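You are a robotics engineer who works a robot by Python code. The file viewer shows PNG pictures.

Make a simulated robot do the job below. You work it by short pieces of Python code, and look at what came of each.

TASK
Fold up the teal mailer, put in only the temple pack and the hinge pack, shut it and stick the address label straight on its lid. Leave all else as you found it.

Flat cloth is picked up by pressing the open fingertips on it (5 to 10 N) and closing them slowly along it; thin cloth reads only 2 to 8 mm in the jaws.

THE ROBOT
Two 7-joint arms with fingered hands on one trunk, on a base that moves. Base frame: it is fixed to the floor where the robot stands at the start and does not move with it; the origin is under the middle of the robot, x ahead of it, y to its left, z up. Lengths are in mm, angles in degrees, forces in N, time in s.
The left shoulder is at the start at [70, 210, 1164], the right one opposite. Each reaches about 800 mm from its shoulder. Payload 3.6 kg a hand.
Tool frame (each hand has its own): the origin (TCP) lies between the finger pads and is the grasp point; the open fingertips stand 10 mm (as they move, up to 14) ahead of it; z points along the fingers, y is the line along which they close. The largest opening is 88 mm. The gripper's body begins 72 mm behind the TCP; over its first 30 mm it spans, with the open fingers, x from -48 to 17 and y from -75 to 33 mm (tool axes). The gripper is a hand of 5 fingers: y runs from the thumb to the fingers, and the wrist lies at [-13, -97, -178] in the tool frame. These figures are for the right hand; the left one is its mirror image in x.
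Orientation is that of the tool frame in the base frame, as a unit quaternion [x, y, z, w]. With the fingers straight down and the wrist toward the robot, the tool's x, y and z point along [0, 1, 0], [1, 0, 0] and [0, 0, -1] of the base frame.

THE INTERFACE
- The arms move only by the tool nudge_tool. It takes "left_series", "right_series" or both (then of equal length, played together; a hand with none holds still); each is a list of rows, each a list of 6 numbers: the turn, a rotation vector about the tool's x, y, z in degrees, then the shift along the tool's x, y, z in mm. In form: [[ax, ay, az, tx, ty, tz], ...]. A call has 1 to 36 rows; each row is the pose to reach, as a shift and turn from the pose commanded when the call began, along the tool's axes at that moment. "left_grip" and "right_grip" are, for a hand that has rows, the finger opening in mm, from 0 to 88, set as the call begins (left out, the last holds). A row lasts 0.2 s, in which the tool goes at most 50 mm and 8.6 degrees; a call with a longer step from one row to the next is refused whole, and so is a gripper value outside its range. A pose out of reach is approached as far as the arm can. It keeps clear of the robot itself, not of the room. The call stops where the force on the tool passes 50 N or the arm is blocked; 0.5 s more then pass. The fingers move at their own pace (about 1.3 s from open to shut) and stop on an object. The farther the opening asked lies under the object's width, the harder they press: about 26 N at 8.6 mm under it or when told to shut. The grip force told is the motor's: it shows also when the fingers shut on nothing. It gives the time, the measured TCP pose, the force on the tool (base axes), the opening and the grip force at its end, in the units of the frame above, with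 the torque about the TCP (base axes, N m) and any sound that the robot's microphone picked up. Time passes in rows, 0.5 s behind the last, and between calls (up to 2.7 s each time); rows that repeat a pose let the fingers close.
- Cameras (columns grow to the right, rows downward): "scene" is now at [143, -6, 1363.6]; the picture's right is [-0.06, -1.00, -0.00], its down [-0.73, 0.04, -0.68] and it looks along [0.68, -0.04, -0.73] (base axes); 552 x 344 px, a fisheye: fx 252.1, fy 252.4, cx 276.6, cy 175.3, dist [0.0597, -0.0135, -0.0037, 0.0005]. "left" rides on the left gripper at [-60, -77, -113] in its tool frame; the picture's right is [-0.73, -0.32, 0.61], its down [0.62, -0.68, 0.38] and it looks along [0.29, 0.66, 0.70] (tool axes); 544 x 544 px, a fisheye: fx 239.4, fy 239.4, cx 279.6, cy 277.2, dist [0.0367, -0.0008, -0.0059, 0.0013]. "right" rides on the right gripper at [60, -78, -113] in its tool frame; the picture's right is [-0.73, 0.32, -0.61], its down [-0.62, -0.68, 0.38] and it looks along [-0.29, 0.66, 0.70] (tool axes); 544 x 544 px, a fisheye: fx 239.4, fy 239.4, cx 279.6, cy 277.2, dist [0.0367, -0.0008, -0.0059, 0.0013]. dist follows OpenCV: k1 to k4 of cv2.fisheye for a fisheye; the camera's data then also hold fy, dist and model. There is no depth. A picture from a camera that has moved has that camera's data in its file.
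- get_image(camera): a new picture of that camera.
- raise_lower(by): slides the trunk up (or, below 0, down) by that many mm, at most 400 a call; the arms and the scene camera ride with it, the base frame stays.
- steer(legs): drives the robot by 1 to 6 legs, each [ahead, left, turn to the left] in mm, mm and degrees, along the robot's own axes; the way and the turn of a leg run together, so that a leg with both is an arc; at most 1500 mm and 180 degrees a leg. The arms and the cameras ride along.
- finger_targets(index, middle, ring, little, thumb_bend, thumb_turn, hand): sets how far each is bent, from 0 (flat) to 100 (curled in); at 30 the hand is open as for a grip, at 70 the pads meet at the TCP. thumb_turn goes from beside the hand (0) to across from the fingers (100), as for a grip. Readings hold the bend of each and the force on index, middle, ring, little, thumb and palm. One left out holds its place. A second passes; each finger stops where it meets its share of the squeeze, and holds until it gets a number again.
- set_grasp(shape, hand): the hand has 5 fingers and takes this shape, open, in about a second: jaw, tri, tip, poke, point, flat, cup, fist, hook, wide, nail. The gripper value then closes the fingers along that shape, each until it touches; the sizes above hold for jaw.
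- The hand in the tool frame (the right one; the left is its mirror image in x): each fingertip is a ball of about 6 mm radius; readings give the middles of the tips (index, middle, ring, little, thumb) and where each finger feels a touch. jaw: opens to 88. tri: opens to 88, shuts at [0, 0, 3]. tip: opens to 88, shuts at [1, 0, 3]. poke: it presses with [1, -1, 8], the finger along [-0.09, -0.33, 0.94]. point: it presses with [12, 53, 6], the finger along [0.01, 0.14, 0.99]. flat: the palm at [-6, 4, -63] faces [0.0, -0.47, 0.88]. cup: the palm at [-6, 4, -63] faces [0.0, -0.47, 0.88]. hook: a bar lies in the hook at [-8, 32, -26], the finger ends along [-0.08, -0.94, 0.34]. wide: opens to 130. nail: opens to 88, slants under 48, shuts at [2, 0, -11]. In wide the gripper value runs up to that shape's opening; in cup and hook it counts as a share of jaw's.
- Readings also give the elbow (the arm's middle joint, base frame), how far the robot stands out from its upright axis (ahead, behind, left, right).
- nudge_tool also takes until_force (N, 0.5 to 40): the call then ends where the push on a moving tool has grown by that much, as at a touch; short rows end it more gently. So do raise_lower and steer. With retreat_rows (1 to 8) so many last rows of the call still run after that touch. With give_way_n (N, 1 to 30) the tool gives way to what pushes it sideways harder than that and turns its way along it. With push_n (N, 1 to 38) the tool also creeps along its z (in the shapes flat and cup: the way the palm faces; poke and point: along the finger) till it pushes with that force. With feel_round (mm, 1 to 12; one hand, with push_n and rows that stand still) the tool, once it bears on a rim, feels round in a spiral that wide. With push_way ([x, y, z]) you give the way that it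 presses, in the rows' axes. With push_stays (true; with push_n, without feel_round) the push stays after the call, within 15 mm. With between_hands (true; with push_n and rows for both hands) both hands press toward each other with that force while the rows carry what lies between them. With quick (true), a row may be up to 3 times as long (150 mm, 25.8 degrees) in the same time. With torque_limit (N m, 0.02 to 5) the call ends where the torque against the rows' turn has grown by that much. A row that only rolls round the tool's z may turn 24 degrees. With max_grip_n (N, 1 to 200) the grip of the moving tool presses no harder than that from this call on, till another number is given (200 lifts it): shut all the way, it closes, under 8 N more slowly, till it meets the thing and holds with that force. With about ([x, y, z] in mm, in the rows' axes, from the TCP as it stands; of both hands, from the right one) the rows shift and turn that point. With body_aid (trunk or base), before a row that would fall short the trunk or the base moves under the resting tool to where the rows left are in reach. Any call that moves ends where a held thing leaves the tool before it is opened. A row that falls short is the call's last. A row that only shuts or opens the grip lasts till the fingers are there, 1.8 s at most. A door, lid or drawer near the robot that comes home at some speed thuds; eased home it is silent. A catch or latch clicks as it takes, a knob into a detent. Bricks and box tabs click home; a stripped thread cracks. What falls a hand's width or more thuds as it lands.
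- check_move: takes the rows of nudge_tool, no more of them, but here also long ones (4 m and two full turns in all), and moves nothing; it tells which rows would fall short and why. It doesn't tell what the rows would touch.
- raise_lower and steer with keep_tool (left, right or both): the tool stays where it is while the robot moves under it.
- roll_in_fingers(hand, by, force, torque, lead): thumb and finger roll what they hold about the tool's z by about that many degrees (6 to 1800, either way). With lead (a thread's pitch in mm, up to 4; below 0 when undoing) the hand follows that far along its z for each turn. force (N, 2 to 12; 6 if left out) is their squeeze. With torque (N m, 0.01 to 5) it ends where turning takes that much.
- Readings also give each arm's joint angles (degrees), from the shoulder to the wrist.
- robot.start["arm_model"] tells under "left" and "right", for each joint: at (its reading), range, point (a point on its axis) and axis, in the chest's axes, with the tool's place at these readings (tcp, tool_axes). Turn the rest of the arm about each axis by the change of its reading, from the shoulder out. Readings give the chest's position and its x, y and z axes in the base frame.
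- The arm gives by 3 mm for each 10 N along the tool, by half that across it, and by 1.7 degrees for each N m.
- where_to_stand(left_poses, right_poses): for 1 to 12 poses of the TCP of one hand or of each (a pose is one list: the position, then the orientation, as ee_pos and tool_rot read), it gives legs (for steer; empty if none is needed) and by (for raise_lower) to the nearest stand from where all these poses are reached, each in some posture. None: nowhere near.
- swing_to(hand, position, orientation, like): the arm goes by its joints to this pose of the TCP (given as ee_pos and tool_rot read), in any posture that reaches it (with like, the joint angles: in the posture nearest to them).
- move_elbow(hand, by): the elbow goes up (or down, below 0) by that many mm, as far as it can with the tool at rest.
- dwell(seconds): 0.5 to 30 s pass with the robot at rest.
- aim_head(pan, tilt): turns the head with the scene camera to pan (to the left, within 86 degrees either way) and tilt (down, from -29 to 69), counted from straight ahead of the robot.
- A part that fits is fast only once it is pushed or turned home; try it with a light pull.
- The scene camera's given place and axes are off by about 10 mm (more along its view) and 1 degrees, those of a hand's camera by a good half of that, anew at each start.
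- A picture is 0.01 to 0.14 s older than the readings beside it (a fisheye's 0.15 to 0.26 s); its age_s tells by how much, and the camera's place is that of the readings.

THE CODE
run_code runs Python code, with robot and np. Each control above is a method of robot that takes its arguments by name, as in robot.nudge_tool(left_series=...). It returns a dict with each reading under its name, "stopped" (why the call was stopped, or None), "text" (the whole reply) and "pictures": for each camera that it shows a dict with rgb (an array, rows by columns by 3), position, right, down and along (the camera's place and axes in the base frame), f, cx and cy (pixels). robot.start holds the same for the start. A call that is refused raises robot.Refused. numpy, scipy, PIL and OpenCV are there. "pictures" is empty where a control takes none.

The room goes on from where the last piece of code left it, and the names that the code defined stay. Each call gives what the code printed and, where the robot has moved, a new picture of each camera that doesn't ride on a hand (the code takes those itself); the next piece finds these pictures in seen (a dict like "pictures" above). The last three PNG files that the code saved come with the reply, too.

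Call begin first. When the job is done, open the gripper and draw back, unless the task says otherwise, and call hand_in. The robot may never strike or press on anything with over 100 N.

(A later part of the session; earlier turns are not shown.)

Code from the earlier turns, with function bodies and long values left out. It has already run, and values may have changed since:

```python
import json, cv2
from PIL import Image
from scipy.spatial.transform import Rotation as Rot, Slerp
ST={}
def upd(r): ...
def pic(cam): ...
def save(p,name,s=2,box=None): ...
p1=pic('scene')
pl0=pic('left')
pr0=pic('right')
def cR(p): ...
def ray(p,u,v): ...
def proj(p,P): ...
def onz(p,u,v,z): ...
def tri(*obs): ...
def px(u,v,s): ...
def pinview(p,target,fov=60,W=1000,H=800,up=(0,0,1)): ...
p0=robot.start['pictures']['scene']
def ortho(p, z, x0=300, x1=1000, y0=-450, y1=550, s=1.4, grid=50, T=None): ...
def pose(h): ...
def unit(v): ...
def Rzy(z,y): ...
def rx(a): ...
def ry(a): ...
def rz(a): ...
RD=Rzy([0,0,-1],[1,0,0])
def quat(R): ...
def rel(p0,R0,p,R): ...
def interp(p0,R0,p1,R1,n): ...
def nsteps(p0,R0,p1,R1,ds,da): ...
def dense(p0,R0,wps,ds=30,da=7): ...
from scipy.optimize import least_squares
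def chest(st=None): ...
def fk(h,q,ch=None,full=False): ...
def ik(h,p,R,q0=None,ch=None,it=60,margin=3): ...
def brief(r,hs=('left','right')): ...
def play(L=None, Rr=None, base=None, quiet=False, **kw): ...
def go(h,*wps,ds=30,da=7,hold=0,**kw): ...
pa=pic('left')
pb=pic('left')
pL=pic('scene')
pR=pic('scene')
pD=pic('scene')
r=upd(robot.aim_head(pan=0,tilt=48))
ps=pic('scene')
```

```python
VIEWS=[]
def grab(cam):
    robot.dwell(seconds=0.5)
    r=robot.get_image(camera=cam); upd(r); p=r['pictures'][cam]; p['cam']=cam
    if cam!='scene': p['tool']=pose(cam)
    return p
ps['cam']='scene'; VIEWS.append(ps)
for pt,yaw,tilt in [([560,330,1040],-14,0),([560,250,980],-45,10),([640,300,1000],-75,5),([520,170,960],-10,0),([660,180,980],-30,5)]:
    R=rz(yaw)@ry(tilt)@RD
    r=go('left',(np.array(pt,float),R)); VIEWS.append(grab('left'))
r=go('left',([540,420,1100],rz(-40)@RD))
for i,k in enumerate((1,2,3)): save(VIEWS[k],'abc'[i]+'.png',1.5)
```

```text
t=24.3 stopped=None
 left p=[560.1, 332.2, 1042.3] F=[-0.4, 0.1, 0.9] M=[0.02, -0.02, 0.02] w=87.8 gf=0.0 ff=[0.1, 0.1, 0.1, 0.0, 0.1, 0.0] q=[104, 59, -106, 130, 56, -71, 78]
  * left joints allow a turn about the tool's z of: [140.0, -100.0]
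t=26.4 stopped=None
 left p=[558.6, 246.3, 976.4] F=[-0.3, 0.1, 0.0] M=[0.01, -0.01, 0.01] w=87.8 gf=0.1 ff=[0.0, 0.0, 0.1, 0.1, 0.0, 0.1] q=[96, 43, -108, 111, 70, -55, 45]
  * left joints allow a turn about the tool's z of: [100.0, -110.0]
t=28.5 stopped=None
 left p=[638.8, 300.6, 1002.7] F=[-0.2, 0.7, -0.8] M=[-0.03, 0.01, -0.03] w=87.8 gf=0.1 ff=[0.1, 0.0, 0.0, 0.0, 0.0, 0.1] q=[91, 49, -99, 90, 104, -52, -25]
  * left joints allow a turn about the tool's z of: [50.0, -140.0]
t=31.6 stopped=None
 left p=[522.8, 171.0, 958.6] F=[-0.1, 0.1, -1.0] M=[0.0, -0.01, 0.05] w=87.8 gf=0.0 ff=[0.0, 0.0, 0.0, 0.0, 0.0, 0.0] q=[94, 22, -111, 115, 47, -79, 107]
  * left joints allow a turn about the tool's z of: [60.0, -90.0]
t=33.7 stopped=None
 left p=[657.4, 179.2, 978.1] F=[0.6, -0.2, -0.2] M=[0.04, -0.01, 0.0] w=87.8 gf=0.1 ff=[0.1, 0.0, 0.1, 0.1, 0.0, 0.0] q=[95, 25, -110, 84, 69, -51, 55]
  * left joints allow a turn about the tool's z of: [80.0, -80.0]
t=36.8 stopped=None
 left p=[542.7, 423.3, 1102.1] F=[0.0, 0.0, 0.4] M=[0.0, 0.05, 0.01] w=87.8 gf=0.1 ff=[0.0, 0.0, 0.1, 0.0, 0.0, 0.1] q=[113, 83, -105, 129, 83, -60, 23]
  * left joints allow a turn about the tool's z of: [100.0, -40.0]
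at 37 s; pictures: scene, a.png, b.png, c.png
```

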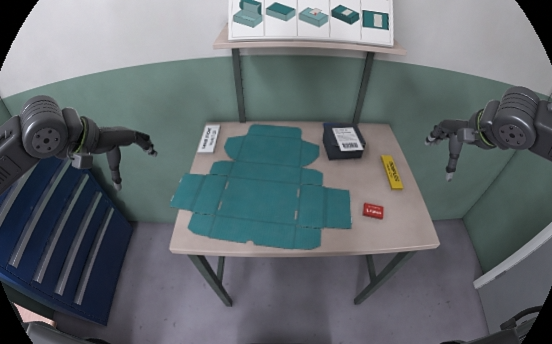

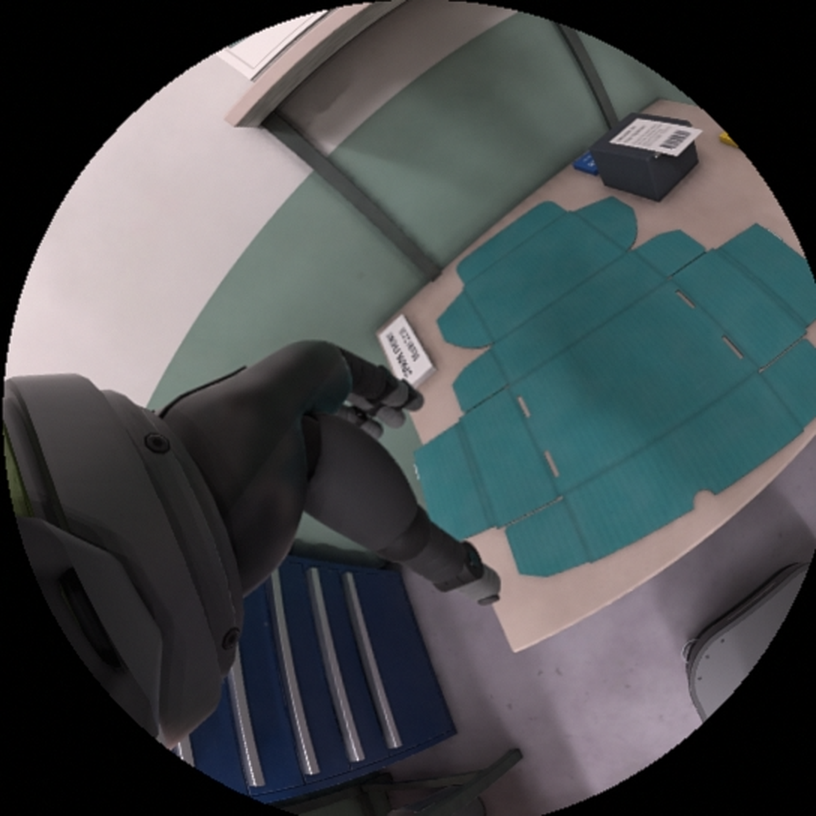

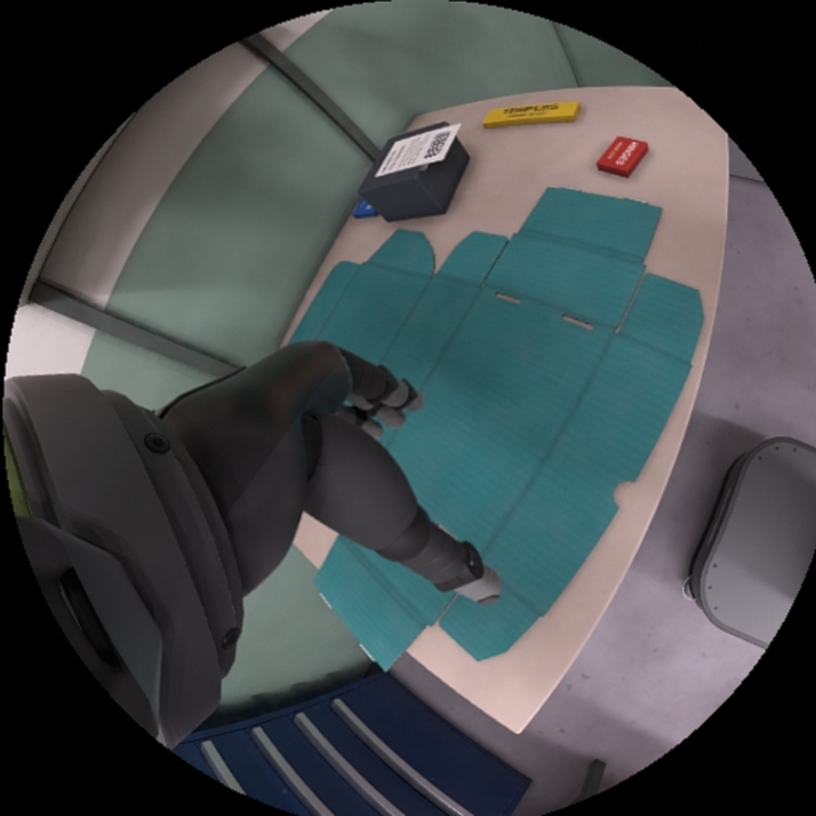

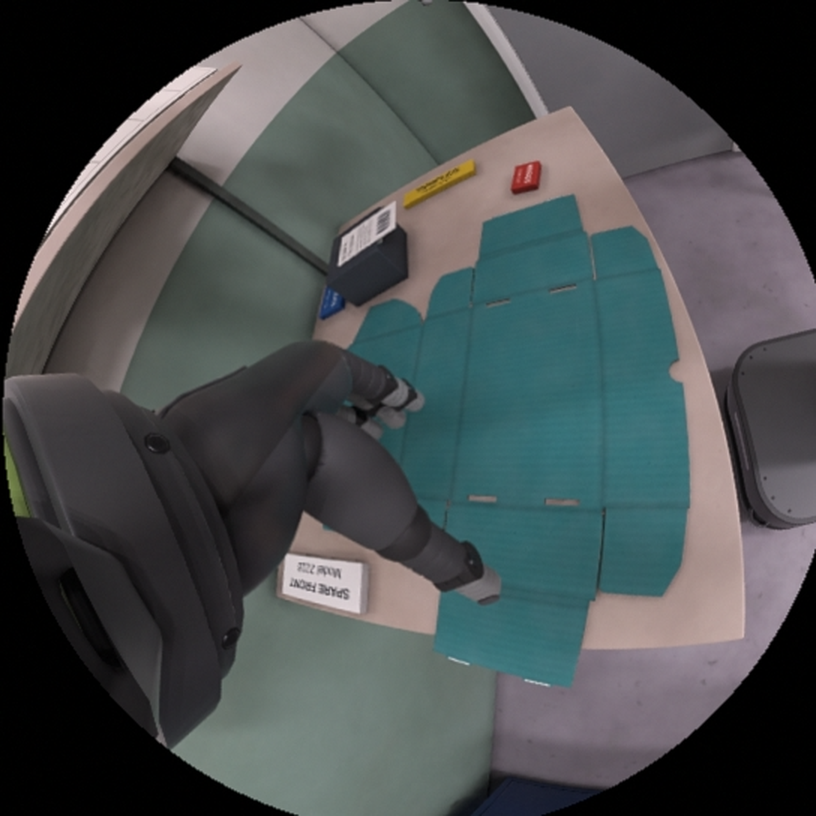

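```python
for pt,yaw,tilt in [([480,-60,1040],-14,0),([520,10,980],20,10),([600,-20,1020],50,5),([510,130,960],-15,0),([640,70,990],5,5),([560,-130,990],-14,0)]:
    R=rz(yaw)@ry(tilt)@RD
    r=go('right',(np.array(pt,float),R)); VIEWS.append(grab('right'))
r=go('right',([420,-160,1100],rz(0)@RD))
for i,k in enumerate((7,9,11)): save(VIEWS[k],'abc'[i]+'.png',1.5)
```

```text
t=39.1 stopped=None
 right p=[479.5, -61.7, 1041.2] F=[0.2, -0.5, 0.2] M=[0.01, -0.04, 0.04] w=87.8 gf=0.1 ff=[0.0, 0.0, 0.0, 0.1, 0.1, 0.0] q=[-44, 134, 30, 125, 58, -44, 90]
  * right joints allow a turn about the tool's z of: [50.0, -30.0]
t=41.5 stopped=None
 right p=[518.5, 11.3, 981.2] F=[1.0, -0.2, 0.4] M=[-0.03, -0.02, 0.0] w=87.8 gf=0.1 ff=[0.1, 0.0, 0.0, 0.1, 0.0, 0.1] q=[-62, 146, 40, 107, 84, -30, 40]
  * right joints allow a turn about the tool's z of: [20.0, 0.0]
t=43.4 stopped=None
 right p=[574.1, -10.3, 1008.7] F=[-0.9, -1.4, 0.4] M=[-0.01, -0.02, 0.02] w=87.8 gf=0.0 ff=[0.0, 0.0, 0.0, 0.0, 0.0, 0.1] q=[-67, 146, 46, 88, 127, -33, -25]
  * right hand out of reach, approached as far as the arm can: row 4 (row 4: joint 1, 2 at its end (1 is at the shoulder); short by 11.0 mm and 3.0 degrees)
  * right joints allow a turn about the tool's z of: [0.0, 0.0]
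t=45.2 stopped=None
 right p=[551.6, 37.5, 992.5] F=[-0.2, 0.4, -0.7] M=[-0.03, 0.01, -0.02] w=87.8 gf=0.1 ff=[0.0, 0.0, 0.0, 0.0, 0.0, 0.0] q=[-66, 147, 46, 104, 78, -30, 44]
  * right hand out of reach, approached as far as the arm can: row 4 (row 4: joint 1, 2 at its end (1 is at the shoulder); short by 16.0 mm and 5.0 degrees)
  * right joints allow a turn about the tool's z of: [0.0, 0.0]
t=45.9 stopped=None
 right p=[551.6, 37.5, 992.6] F=[-1.7, -0.6, 0.1] M=[0.0, 0.01, -0.02] w=87.8 gf=0.1 ff=[0.0, 0.1, 0.1, 0.1, 0.0, 0.0] q=[-66, 147, 46, 104, 78, -30, 43]
  * right hand out of reach, approached as far as the arm can: row 1 (row 1: joint 1, 2 at its end (1 is at the shoulder); short by 24.0 mm and 4.0 degrees)
  * right joints allow a turn about the tool's z of: [0.0, 0.0]
t=48.2 stopped=None
 right p=[560.1, -128.3, 988.5] F=[0.2, -0.4, -0.6] M=[0.01, -0.02, 0.03] w=87.8 gf=0.1 ff=[0.0, 0.1, 0.1, 0.0, 0.1, 0.0] q=[-64, 134, 41, 100, 63, -37, 71]
  * right joints allow a turn about the tool's z of: [40.0, -10.0]
t=51.2 stopped=None
 right p=[417.8, -161.5, 1102.0] F=[0.5, -0.7, 0.0] M=[0.01, -0.01, -0.01] w=87.8 gf=0.1 ff=[0.0, 0.0, 0.1, 0.1, 0.1, 0.0] q=[-18, 100, 21, 123, 84, -54, 27]
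  * right joints allow a turn about the tool's z of: [100.0, -100.0]
at 51 s; pictures: scene, a.png, b.png, c.png
```

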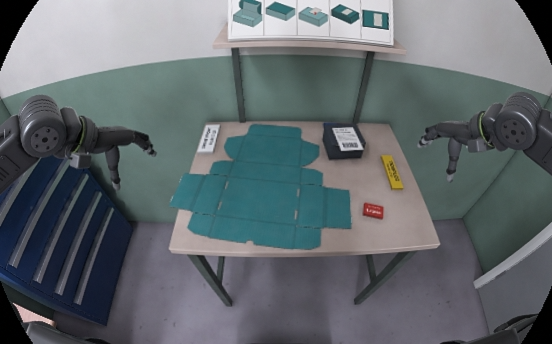

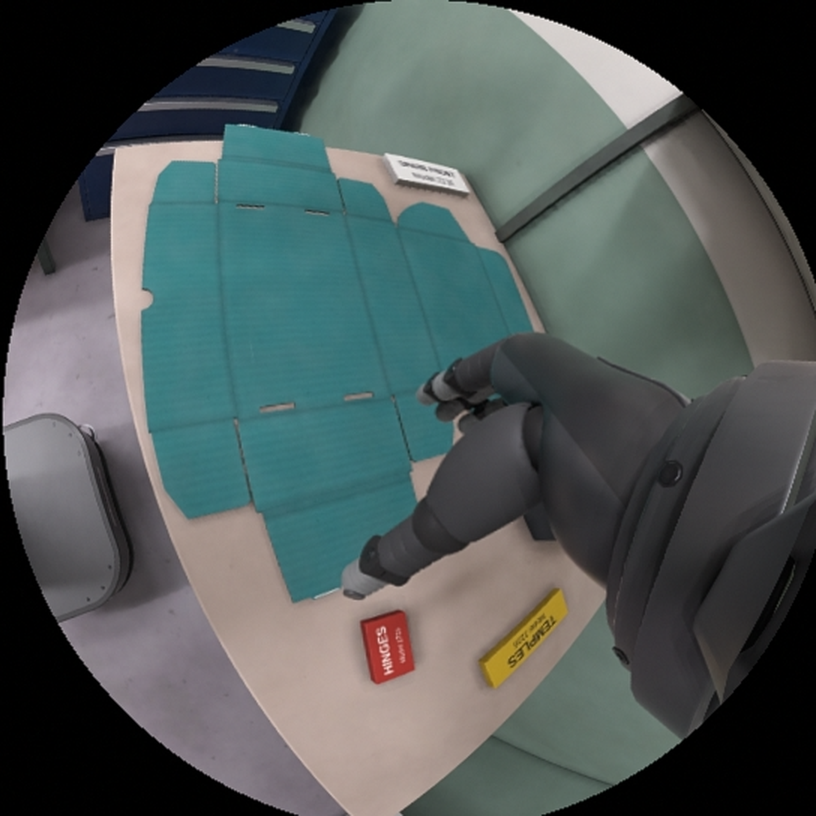

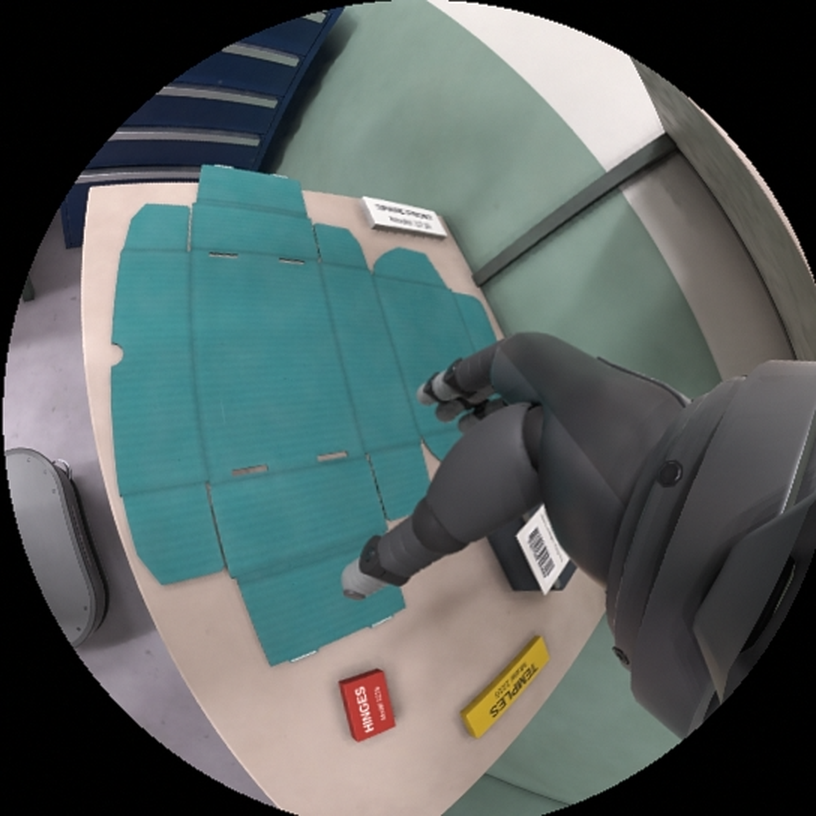

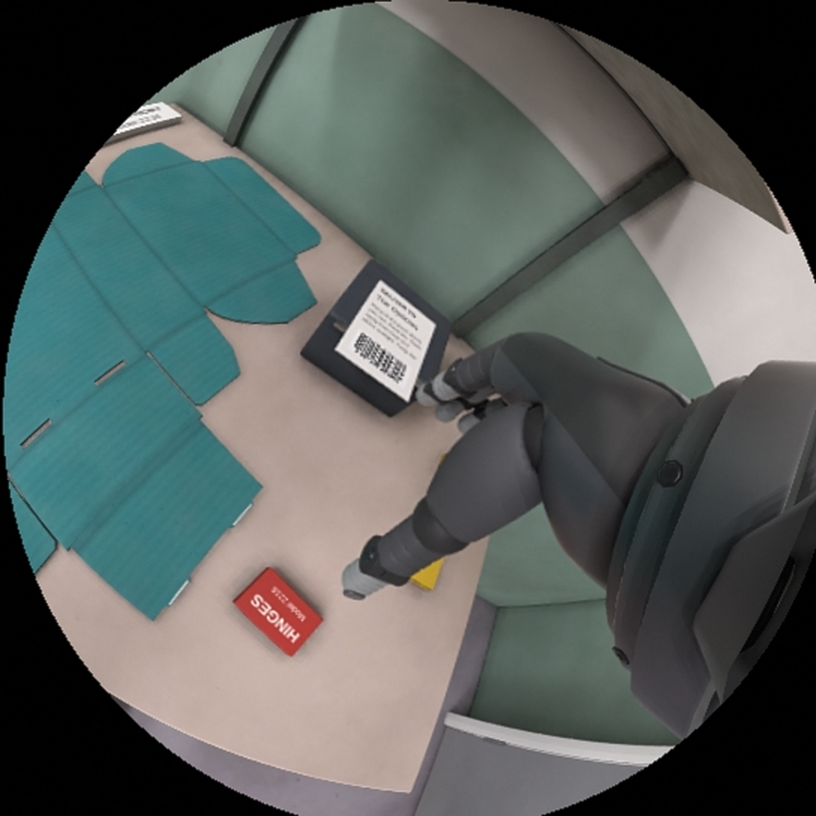

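```python
for p,c in((pl0,'left'),(pr0,'right'),(p0,'scene'),(pL,'scene'),(pR,'scene'),(pD,'scene'),(p1,'scene'),(pa,'left'),(pb,'left')): p['cam']=c
ALLV=VIEWS+[pl0,pr0,p0,pL,pD,pb]
CAL={c:np.zeros(6) for c in('left','right','scene')}
def cal(p,C=None):
    c=(C or CAL)[p['cam']]; R=cR(p); q=dict(p)
    q['position']=np.array(p['position'])+R@c[3:]
    R2=R@Rot.from_rotvec(c[:3],degrees=True).as_matrix()
    q['right'],q['down'],q['along']=R2.T
    return q
def teal(rgb):
    f=rgb.astype(np.float32)
    return (f[...,0]-(f[...,1]+f[...,2])/2)/(f.sum(-1)/3+10)
def patch(p,c,z,half,s=2):
    n=int(2*half*s); a=(np.arange(n)-(n-1)/2)/s
    YY,XX=np.meshgrid(c[1]-a,c[0]-a)
    uv=proj(p,np.stack([XX,YY,np.full_like(XX,z)],-1)).astype(np.float32)
    im=cv2.remap(p['rgb'],uv[...,0],uv[...,1],cv2.INTER_LINEAR)
    return im
def o2w(u,v): return np.array([1050-v/1.4,550-u/1.4])
LM=[o2w(*x) for x in [(692,621),(653,717),(422,511),(464,783),(250,676),(697,860),(828,828),(894,663),(823,550),(872,381),(808,315),(562,213),(462,211),(483,383),(755,489),(378,367),(808,615),(722,797),(605,143),(825,240),(381,600)]]
LM=np.array(LM); ZB=840.
def observe(search):
    obs=[]
    for i,c in enumerate(LM):
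        cand=[]
        for k,p in enumerate(ALLV):
            q=cal(p); d=np.r_[c,ZB]-q['position']; 
            im=patch(q,c,ZB,16)
            g=im.astype(float).mean(-1); t=teal(im)
            dark=((g<110)&(t>-0.25)).mean()
            uv=proj(q,np.r_[c,ZB])
            if dark>0.06 or np.hypot(uv[0]-q['cx'],uv[1]-q['cy'])>255 or not(8<uv[1]<p['rgb'].shape[0]-8): continue
            cand.append((np.linalg.norm(d)**2/abs(d[2]),k))
        if len(cand)<3: continue
        cand.sort(); ref=patch(cal(ALLV[cand[0][1]]),c,ZB,16)[...,0].astype(np.float32)
        ref=cv2.GaussianBlur(ref,(0,0),1.5)
        for sc,k in cand:
            q=cal(ALLV[k]); im=patch(q,c,ZB,16+search)[...,0].astype(np.float32)
            m=cv2.matchTemplate(im,ref,cv2.TM_CCOEFF_NORMED); _,mx,_,(u,v)=cv2.minMaxLoc(m)
            if mx<0.8 or not(0<u<m.shape[1]-1 and 0<v<m.shape[0]-1): continue
            du=(m[v,u-1]-m[v,u+1])/(2*(m[v,u-1]-2*m[v,u]+m[v,u+1])); dv=(m[v-1,u]-m[v+1,u])/(2*(m[v-1,u]-2*m[v,u]+m[v+1,u]))
            P=np.array([c[0]-((v+dv)/2-search),c[1]-((u+du)/2-search),ZB])
            obs.append((i,k,proj(q,P)))
    return obs
def ba(obs,fixz=None):
    global LM,ZB,CAL
    cams=('left','right','scene'); nv=len(ALLV)
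    I=np.array([o[0] for o in obs]); K=np.array([o[1] for o in obs]); UV=np.array([o[2] for o in obs])
    def f(x):
        C={c:x[6*j:6*j+6] for j,c in enumerate(cams)}; z=x[18] if fixz is None else fixz; L=x[19:19+LM.size].reshape(-1,2); E=x[19+LM.size:].reshape(nv,6)
        out=[]
        for k in range(nv):
            m=K==k
            if not m.any(): continue
            q=cal(ALLV[k],{ALLV[k]['cam']:C[ALLV[k]['cam']]+E[k]})
            out.append(((proj(q,np.c_[L[I[m]],np.full(m.sum(),z)])-UV[m])/0.5).ravel())
        out+= [(C[c]/(np.array([.6,.6,.6,6,6,6])*(1.7 if c=='scene' else 1))) for c in cams]
        out+= [(E/np.array([.12,.12,.12,.8,.8,.8])).ravel(),(L-LM).ravel()/100]
        return np.concatenate(out)
    x0=np.r_[np.concatenate([CAL[c] for c in cams]),ZB,LM.ravel(),np.zeros(nv*6)]
    s=least_squares(f,x0,loss='soft_l1',f_scale=1.5,max_nfev=15); x=s.x
    CAL={c:x[6*j:6*j+6] for j,c in enumerate(cams)}; ZB=x[18] if fixz is None else fixz; LM=x[19:19+LM.size].reshape(-1,2)
    res=s.fun[:2*len(obs)]*0.5
    print(len(obs),'med res px',np.median(np.abs(res)),'z',ZB,CAL); return x[19+LM.size:].reshape(nv,6)
for srch in (30,12,5):
    obs=observe(srch); E=ba(obs)
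print(E)
```

```text
147 med res px 0.2656239730071235 z 829.1592849586183 {'left': array([-0.4 ,  0.25,  0.09, -3.96, -1.63, -5.81]), 'right': array([-1.11, -0.3 ,  0.84,  3.73, -1.58, -6.95]), 'scene': array([-1.15,  0.24,  0.53,  0.32,  1.71,  2.3 ])}
123 med res px 0.11301651083634567 z 823.0850140698385 {'left': array([-0.26, -0.19, -0.16, -5.86, -0.08, -7.85]), 'right': array([-0.76,  0.4 ,  0.48,  4.93, -0.04, -9.19]), 'scene': array([-0.6 , -0.25,  0.12,  6.48,  9.14,  1.  ])}
133 med res px 0.1250475330055849 z 819.0952642831606 {'left': array([-0.13, -0.23, -0.18, -5.14,  1.6 , -5.49]), 'right': array([-0.72,  0.5 ,  0.52,  3.85,  1.31, -7.03]), 'scene': array([-0.54, -0.28,  0.09,  7.05, 11.05,  2.39])}
[[-0.1  -0.03 -0.06 -0.09  0.23  0.04]
 [ 0.01  0.03 -0.04  0.36 -0.31 -0.07]
 [-0.02  0.01  0.06 -0.29  0.31 -0.33]
 [ 0.12  0.03  0.02 -0.23 -0.41 -0.43]
 [-0.   -0.02 -0.06  0.07 -0.01  0.21]
 [-0.   -0.04  0.02  0.09  0.16  1.33]
 [ 0.09 -0.03  0.05  0.11 -0.49 -0.24]
 [-0.    0.01  0.01  0.    0.03 -0.08]
 [-0.01  0.04  0.07  0.13 -0.11 -0.23]
 [ 0.02 -0.04  0.02 -0.38 -0.04 -0.33]
 [-0.08  0.02 -0.05  0.04  0.48  0.92]
 [-0.01  0.02 -0.06  0.23  0.08  0.06]
 [-0.01 -0.02 -0.06  0.07  0.01 -0.18]
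 [-0.04 -0.01 -0.02 -0.08  0.07 -0.03]
 [ 0.    0.03 -0.01  0.08  0.05 -0.02]
 [ 0.04 -0.04  0.02 -0.05 -0.12  0.09]
 [ 0.04  0.03  0.04  0.1  -0.1  -0.1 ]
 [-0.1  -0.01  0.05 -0.14  0.26 -0.21]]
at 51 s; pictures: none, as the robot has not moved
```

```python
R=rz(10)@RD; pt=np.array([450,-30,1090.])
q,e,ea=ik('right',pt,R,q0=[110,70,-105,128,80,-62,35]); print(q,e,ea)
r=upd(robot.swing_to(hand='right',position=pt.tolist(),orientation=quat(R),like=q.tolist())); brief(r)
r=upd(robot.set_grasp(shape='point',hand='right')); print(ST['right_fingertips'],ST['right_bend'])
save(grab('scene'),'a.png',2.5); save(grab('right'),'b.png',1.5)
```

```text
[ 98.5   68.28 -92.91 128.8   71.95 -62.77  41.81] 2.8421709430404007e-13 1.06597878663072e-14
t=54.6 stopped=None
 left p=[539.7, 424.0, 1100.9] F=[-0.2, 0.9, 0.5] M=[0.0, -0.04, 0.0] w=87.8 gf=0.1 ff=[0.0, 0.1, 0.1, 0.0, 0.0, 0.2] q=[111, 84, -103, 130, 82, -59, 23]
 right p=[449.7, -29.8, 1089.5] F=[-0.1, 0.1, -0.5] M=[0.02, -0.02, -0.02] w=87.8 gf=0.1 ff=[0.1, 0.1, 0.1, 0.1, 0.1, 0.0] q=[91, 68, -86, 130, 70, -65, 42]
[[11.7, 50.4, 2.3], [-7.4, -6.5, -45.8], [-19.5, -7.5, -48.4], [-32.0, -8.7, -50.7], [16.2, 28.5, -23.0]] [28.0, 98.0, 96.0, 95.0, 96.0, 57.0]
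at 57 s; pictures: scene, a.png, b.png
```

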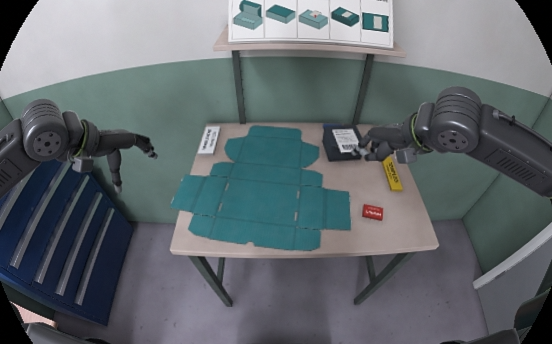

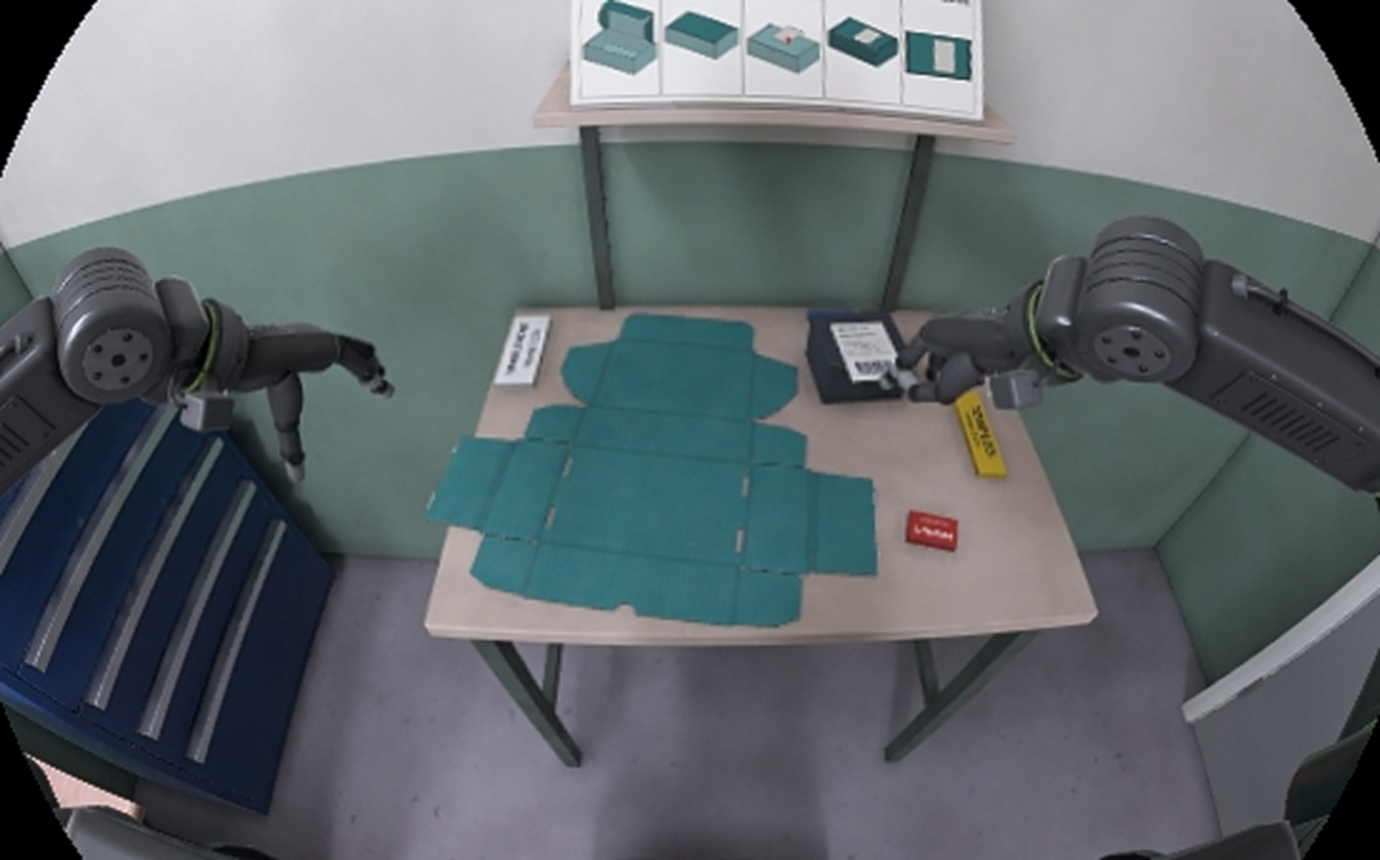

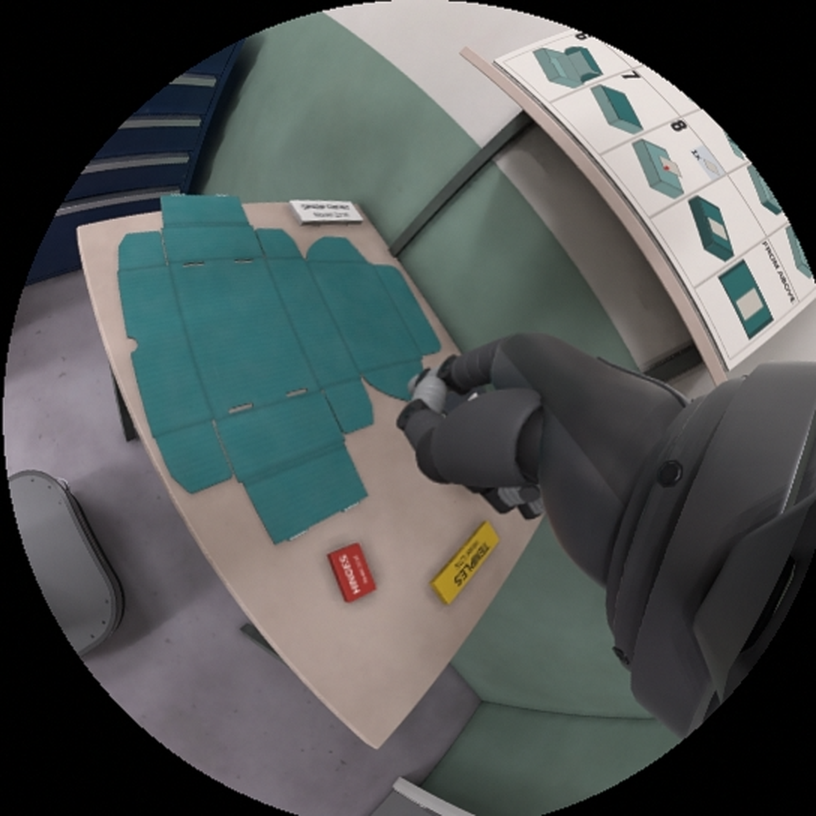

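```python
def tips(h):
    p,R=pose(h); return np.array(ST[h+'_fingertips'])@R.T+p
def tcp_for(h,pt,R,off=None,f=0):
    off=np.array(ST[h+'_fingertips'][f]) if off is None else np.array(off)
    return np.array(pt,float)-R@off
def shift(h,d,ds=10,hold=0,**kw):
    p,R=pose(h); return go(h,(p+np.array(d,float),R),ds=ds,hold=hold,**kw)
R=rz(5)@RD
for xy in ([610,-130],[590,60]):
    go('right',(tcp_for('right',xy+[900],R),R),(tcp_for('right',xy+[860],R),R),quiet=True)
    r=shift('right',[0,0,-50],ds=2,until_force=2)
    r=upd(robot.dwell(seconds=1)); brief(r,['right']); print(tips('right')[0], ST['right_fingertips'][0])
    g=grab('scene'); VIEWS.append(g)
    shift('right',[0,0,60],ds=20,quiet=True)
print(r['text'])
```

```text
t=64.8 stopped=stopped in row 21 (right hand): the force on the tool changed by as much as was asked; the commanded pose now lies on the row's line, as far along as the tool got
 right p=[561.5, -146.5, 825.9] F=[0.6, -0.7, 0.4] M=[-0.02, 0.02, 0.01] w=80.7 gf=0.0 ff=[0.1, 0.0, 0.1, 0.0, 0.0, 0.0] q=[66, 50, -97, 76, 65, -26, 22]
  * right joints allow a turn about the tool's z of: [130.0, 0.0]
  * stopped in row 21 (right hand): the force on the tool changed by as much as was asked; the commanded pose now lies on the row's line, as far along as the tool got
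t=65.8 stopped=None
 right p=[560.5, -146.7, 826.4] F=[0.6, 0.5, -0.1] M=[0.02, -0.04, -0.05] w=80.7 gf=0.1 ff=[0.1, 0.1, 0.0, 0.1, 0.0, 0.0] q=[66, 50, -97, 76, 65, -26, 22]
  * left_mean force: [-0.12, 0.18, -0.07]
  * right_mean force: [0.13, 0.23, 0.11]
[ 611.32 -129.66  826.1 ] [12.6, 52.1, 0.3]
t=74.5 stopped=stopped in row 20 (right hand): the force on the tool changed by as much as was asked; the commanded pose now lies on the row's line, as far along as the tool got
 right p=[540.5, 41.7, 827.4] F=[-1.0, 0.3, 1.9] M=[0.06, -0.09, 0.03] w=0.0 gf=0.1 ff=[1.5, 0.0, 0.1, 0.0, 0.0, 0.1] q=[60, 38, -93, 96, 29, -49, 61]
  * right_touch: [[12.4, 53.2, 4.8], None, None, None, None]
  * right joints allow a turn about the tool's z of: [40.0, -30.0]
  * stopped in row 20 (right hand): the force on the tool changed by as much as was asked; the commanded pose now lies on the row's line, as far along as the tool got
t=75.5 stopped=None
 right p=[540.5, 42.2, 827.0] F=[0.0, 0.0, 0.8] M=[0.01, -0.06, -0.03] w=80.5 gf=0.0 ff=[0.7, 0.1, 0.0, 0.1, 0.1, 0.0] q=[60, 38, -93, 96, 29, -49, 61]
  * left_mean force: [-0.11, 0.02, 0.21]
  * right_mean force: [0.03, 0.03, 1.13]
  * right_touch: [[11.0, 52.7, 4.1], None, None, None, None]
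[591.62  58.06 828.1 ] [11.4, 52.3, -1.1]
time: 75.5
left_ee_pos: [540.0, 424.4, 1101.1]
left_tool_rot: [0.907, 0.421, -0.001, 0.002]
left_force: [-0.8, -0.2, 0.2]
left_mean force: [-0.11, 0.02, 0.21]
left_moment: [-0.01, -0.01, -0.01]
left_gripper_width: 87.8
left_finger_force: 0.1
left_shape: jaw
left_bend: [30.0, 30.0, 30.0, 30.0, 30.0, 97.0]
left_finger forces: [0.0, 0.0, 0.1, 0.1, 0.0, 0.0]
left_fingertips: [[-5.1, 48.5, 1.9], [9.3, 50.3, 3.2], [23.3, 50.2, -0.2], [35.5, 48.1, -16.2], [0.0, -49.9, 1.7]]
left_joint angles: [111.6, 83.7, -103.9, 129.6, 82.9, -59.5, 23.0]
left_elbow: [301.8, 732.4, 1257.2]
right_ee_pos: [540.5, 42.2, 827.0]
right_tool_rot: [0.676, 0.737, 0.0, 0.0]
right_force: [0.0, 0.0, 0.8]
right_mean force: [0.03, 0.03, 1.13]
right_moment: [0.01, -0.06, -0.03]
right_gripper_width: 80.5
right_finger_force: 0.0
right_shape: point
right_bend: [29.0, 100.0, 100.0, 100.0, 99.0, 88.0]
right_finger forces: [0.7, 0.1, 0.0, 0.1, 0.1, 0.0]
right_fingertips: [[11.4, 52.3, -1.1], [-8.2, -5.6, -49.3], [-19.7, -7.8, -52.8], [-30.7, -8.2, -57.2], [14.3, 26.4, -23.3]]
right_touch: [[11.0, 52.7, 4.1], -, -, -, -]
right_joint angles: [59.7, 38.1, -92.7, 96.4, 29.0, -48.8, 61.3]
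right_elbow: [242.5, -168.8, 1106.6]
trunk travel left (down, up): [-775.0, 165.0]
robot x, y, heading: [48.7, 265.7, -14.6]
stands out: [585.0, 267.0, 580.0, 442.0]
chest position: [53.2, 269.6, 1239.2]
chest axes: [[0.9696, -0.2446, -0.0023], [0.2446, 0.9696, -0.0007], [0.0024, 0.0001, 1.0]]
head pan, tilt: [-0.1, 48.0]
at 77 s; pictures: scene
```

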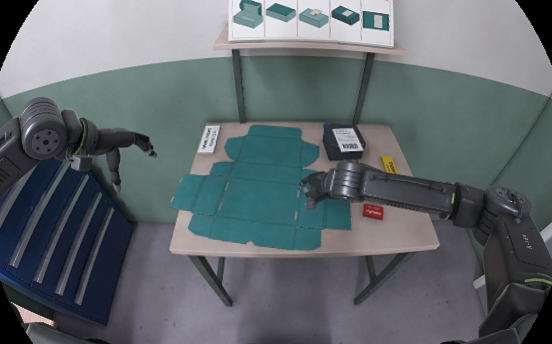

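```python
for srch in (5,4):
    obs=observe(srch); E=ba(obs,fixz=822.3)
def handmask(cam):
    m=np.zeros((544,544),np.uint8)
    if cam=='left': poly=[(0,240),(100,255),(200,220),(240,225),(290,260),(270,300),(345,385),(335,410),(260,390),(205,360),(170,410),(150,480),(110,510),(0,544)]
    else: poly=[(544,232),(455,255),(355,215),(320,222),(270,255),(280,300),(222,380),(230,405),(310,375),(360,350),(400,400),(420,470),(460,500),(544,544)]
    cv2.fillPoly(m,[np.array(poly)],1); return m
HM={c:cv2.dilate(handmask(c),np.ones((9,9))) for c in('left','right')}
def mosaic(views,z,x0,x1,y0,y1,s,T):
    H=int((x1-x0)*s); W=int((y1-y0)*s)
    YY,XX=np.meshgrid(y1-(np.arange(W)+0.5)/s,x1-(np.arange(H)+0.5)/s)
    P=T(np.stack([XX,YY,np.full_like(XX,z)],-1)); acc=np.zeros((H,W,3)); ws=np.zeros((H,W))
    for q in views:
        uv=proj(q,P).astype(np.float32); im=cv2.remap(q['rgb'],uv[...,0],uv[...,1],cv2.INTER_CUBIC)
        ok=(cv2.remap(HM[q['cam']],uv[...,0],uv[...,1],cv2.INTER_NEAREST)==0)&(np.hypot(uv[...,0]-272,uv[...,1]-272)<262)
        d=P-q['position']; w=(np.abs(d[...,2])/np.linalg.norm(d,axis=-1)**2*300)**4*ok
        acc+=im*w[...,None]; ws+=w
    return np.clip(acc/np.maximum(ws,1e-9)[...,None],0,255).astype(np.uint8)
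def gridon(im,x0,x1,y0,y1,s,grid=50):
    H,W=im.shape[:2]; im=im.copy(); ov=im.copy()
    for x in range(int(np.ceil(x0/grid)*grid),int(x1)+1,grid):
        r=int((x1-x)*s); cv2.line(ov,(0,r),(W,r),(255,255,0),1)
        for a in(im,ov): cv2.putText(a,str(x),(2,r-2),0,0.45,(255,0,0),1)
    for y in range(int(np.ceil(y0/grid)*grid),int(y1)+1,grid):
        c=int((y1-y)*s); cv2.line(ov,(c,0),(c,H),(255,255,0),1)
        for a in(im,ov): cv2.putText(a,str(y),(c+2,12),0,0.45,(255,0,0),1)
    return cv2.addWeighted(im,0.8,ov,0.2,0)
hv=[cal(p,{p['cam']:CAL[p['cam']]+E[k]}) for k,p in enumerate(ALLV) if p['cam']!='scene']
WY=-14.2; WO=np.array([462,200,820.5])
Tb=lambda P:P@rz(WY).T+WO
box=(-50,600,-560,360)
im=mosaic(hv,1.0,*box,1.8,Tb); Image.fromarray(gridon(im,*box,1.8)).save('a.png')
```

```text
132 med res px 0.1249317106834269 z 822.3 {'left': array([ 0.  , -0.33, -0.13, -6.06,  1.09, -6.92]), 'right': array([-0.72,  0.59,  0.59,  4.86,  0.36, -8.86]), 'scene': array([-0.41, -0.23,  0.12,  6.66, 10.63,  1.68])}
130 med res px 0.12081743241783727 z 822.3 {'left': array([-0.02, -0.26, -0.17, -6.55,  1.14, -7.44]), 'right': array([-0.74,  0.55,  0.54,  5.1 ,  0.16, -9.1 ]), 'scene': array([-0.53, -0.21,  0.1 ,  6.14,  9.23,  0.88])}
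at 77 s; pictures: a.png
```

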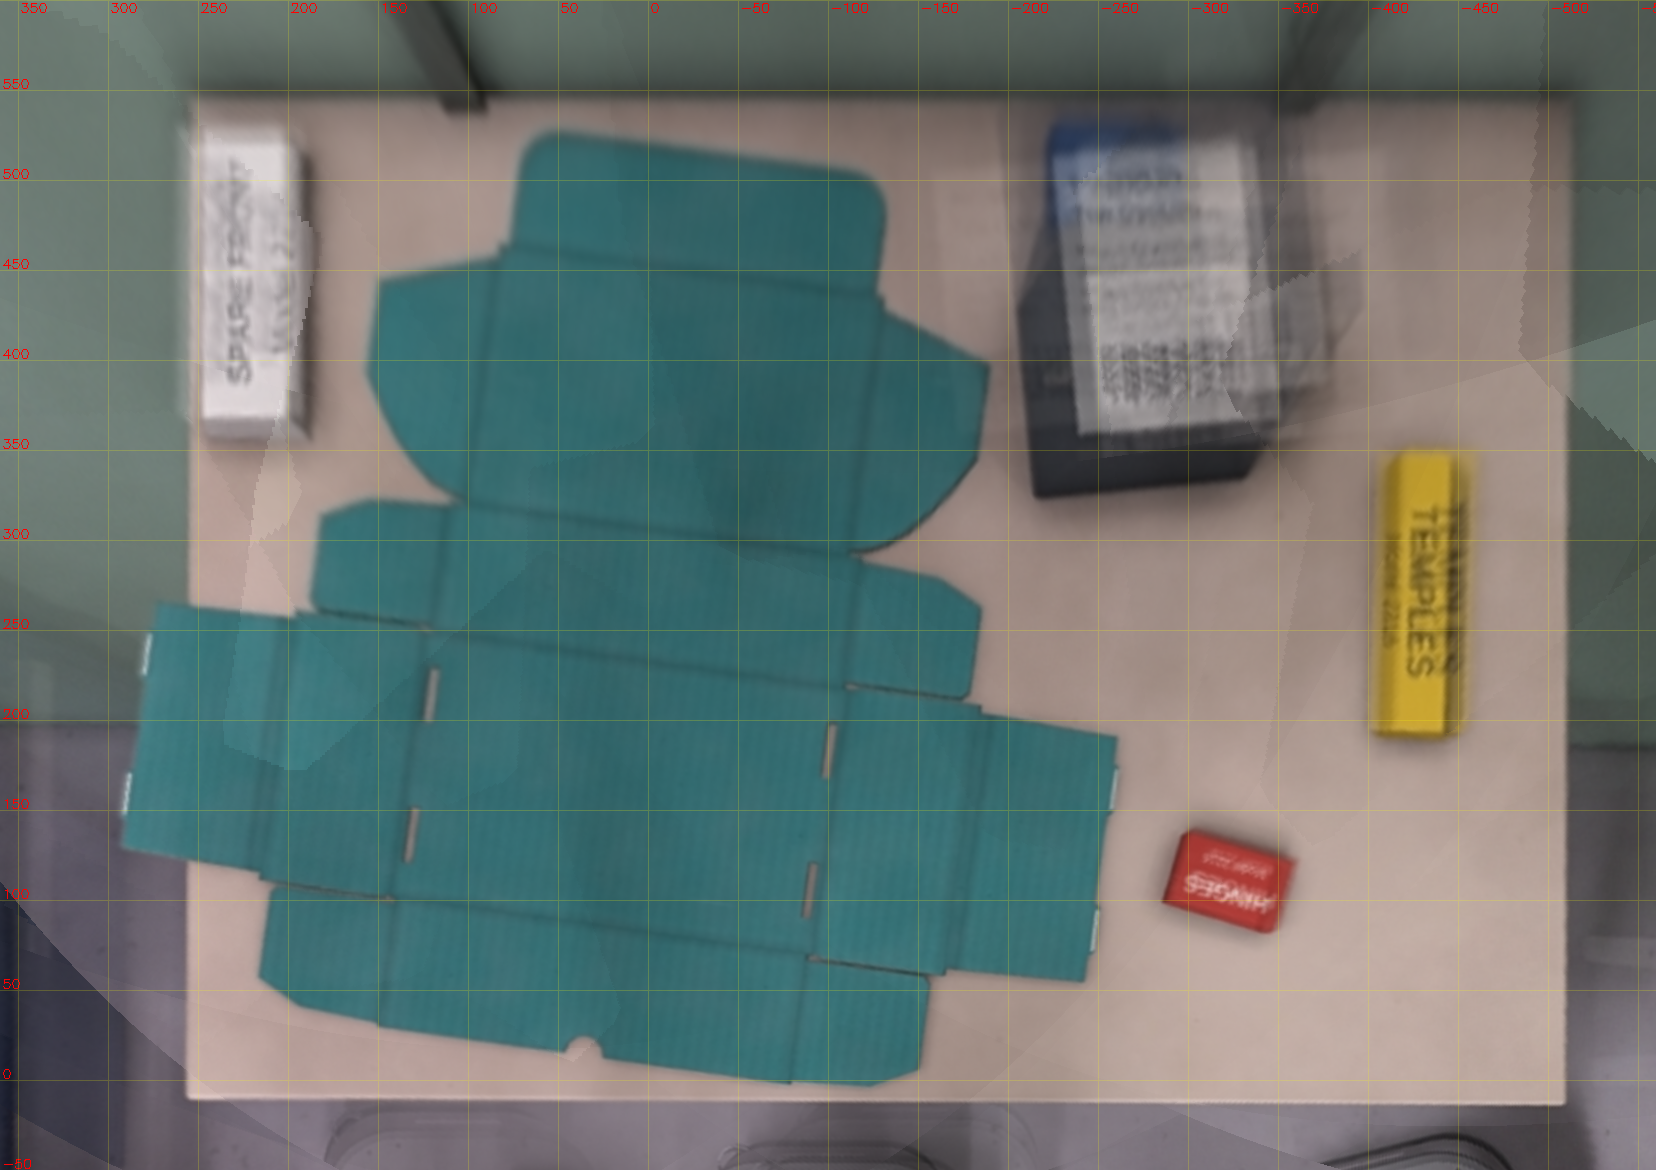

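```python
WO=Tb(np.array([-11.,0,0])); WY=-14.42
Tb=lambda P:P@rz(WY).T+WO
BX,BY,BYAW=169.5,21.0,-7.5
Tk=lambda P:Tb(P@rz(BYAW).T+np.array([BX,BY,0]))
box=(-160,380,-290,290)
im=mosaic(hv,1.8,*box,2.6,Tk)
g=im.astype(float); g=np.clip((g-30)*1.9,0,255).astype(np.uint8)
Image.fromarray(gridon(g,*box,2.6,grid=20)).save('a.png')
```

```text
at 77 s; pictures: a.png
```

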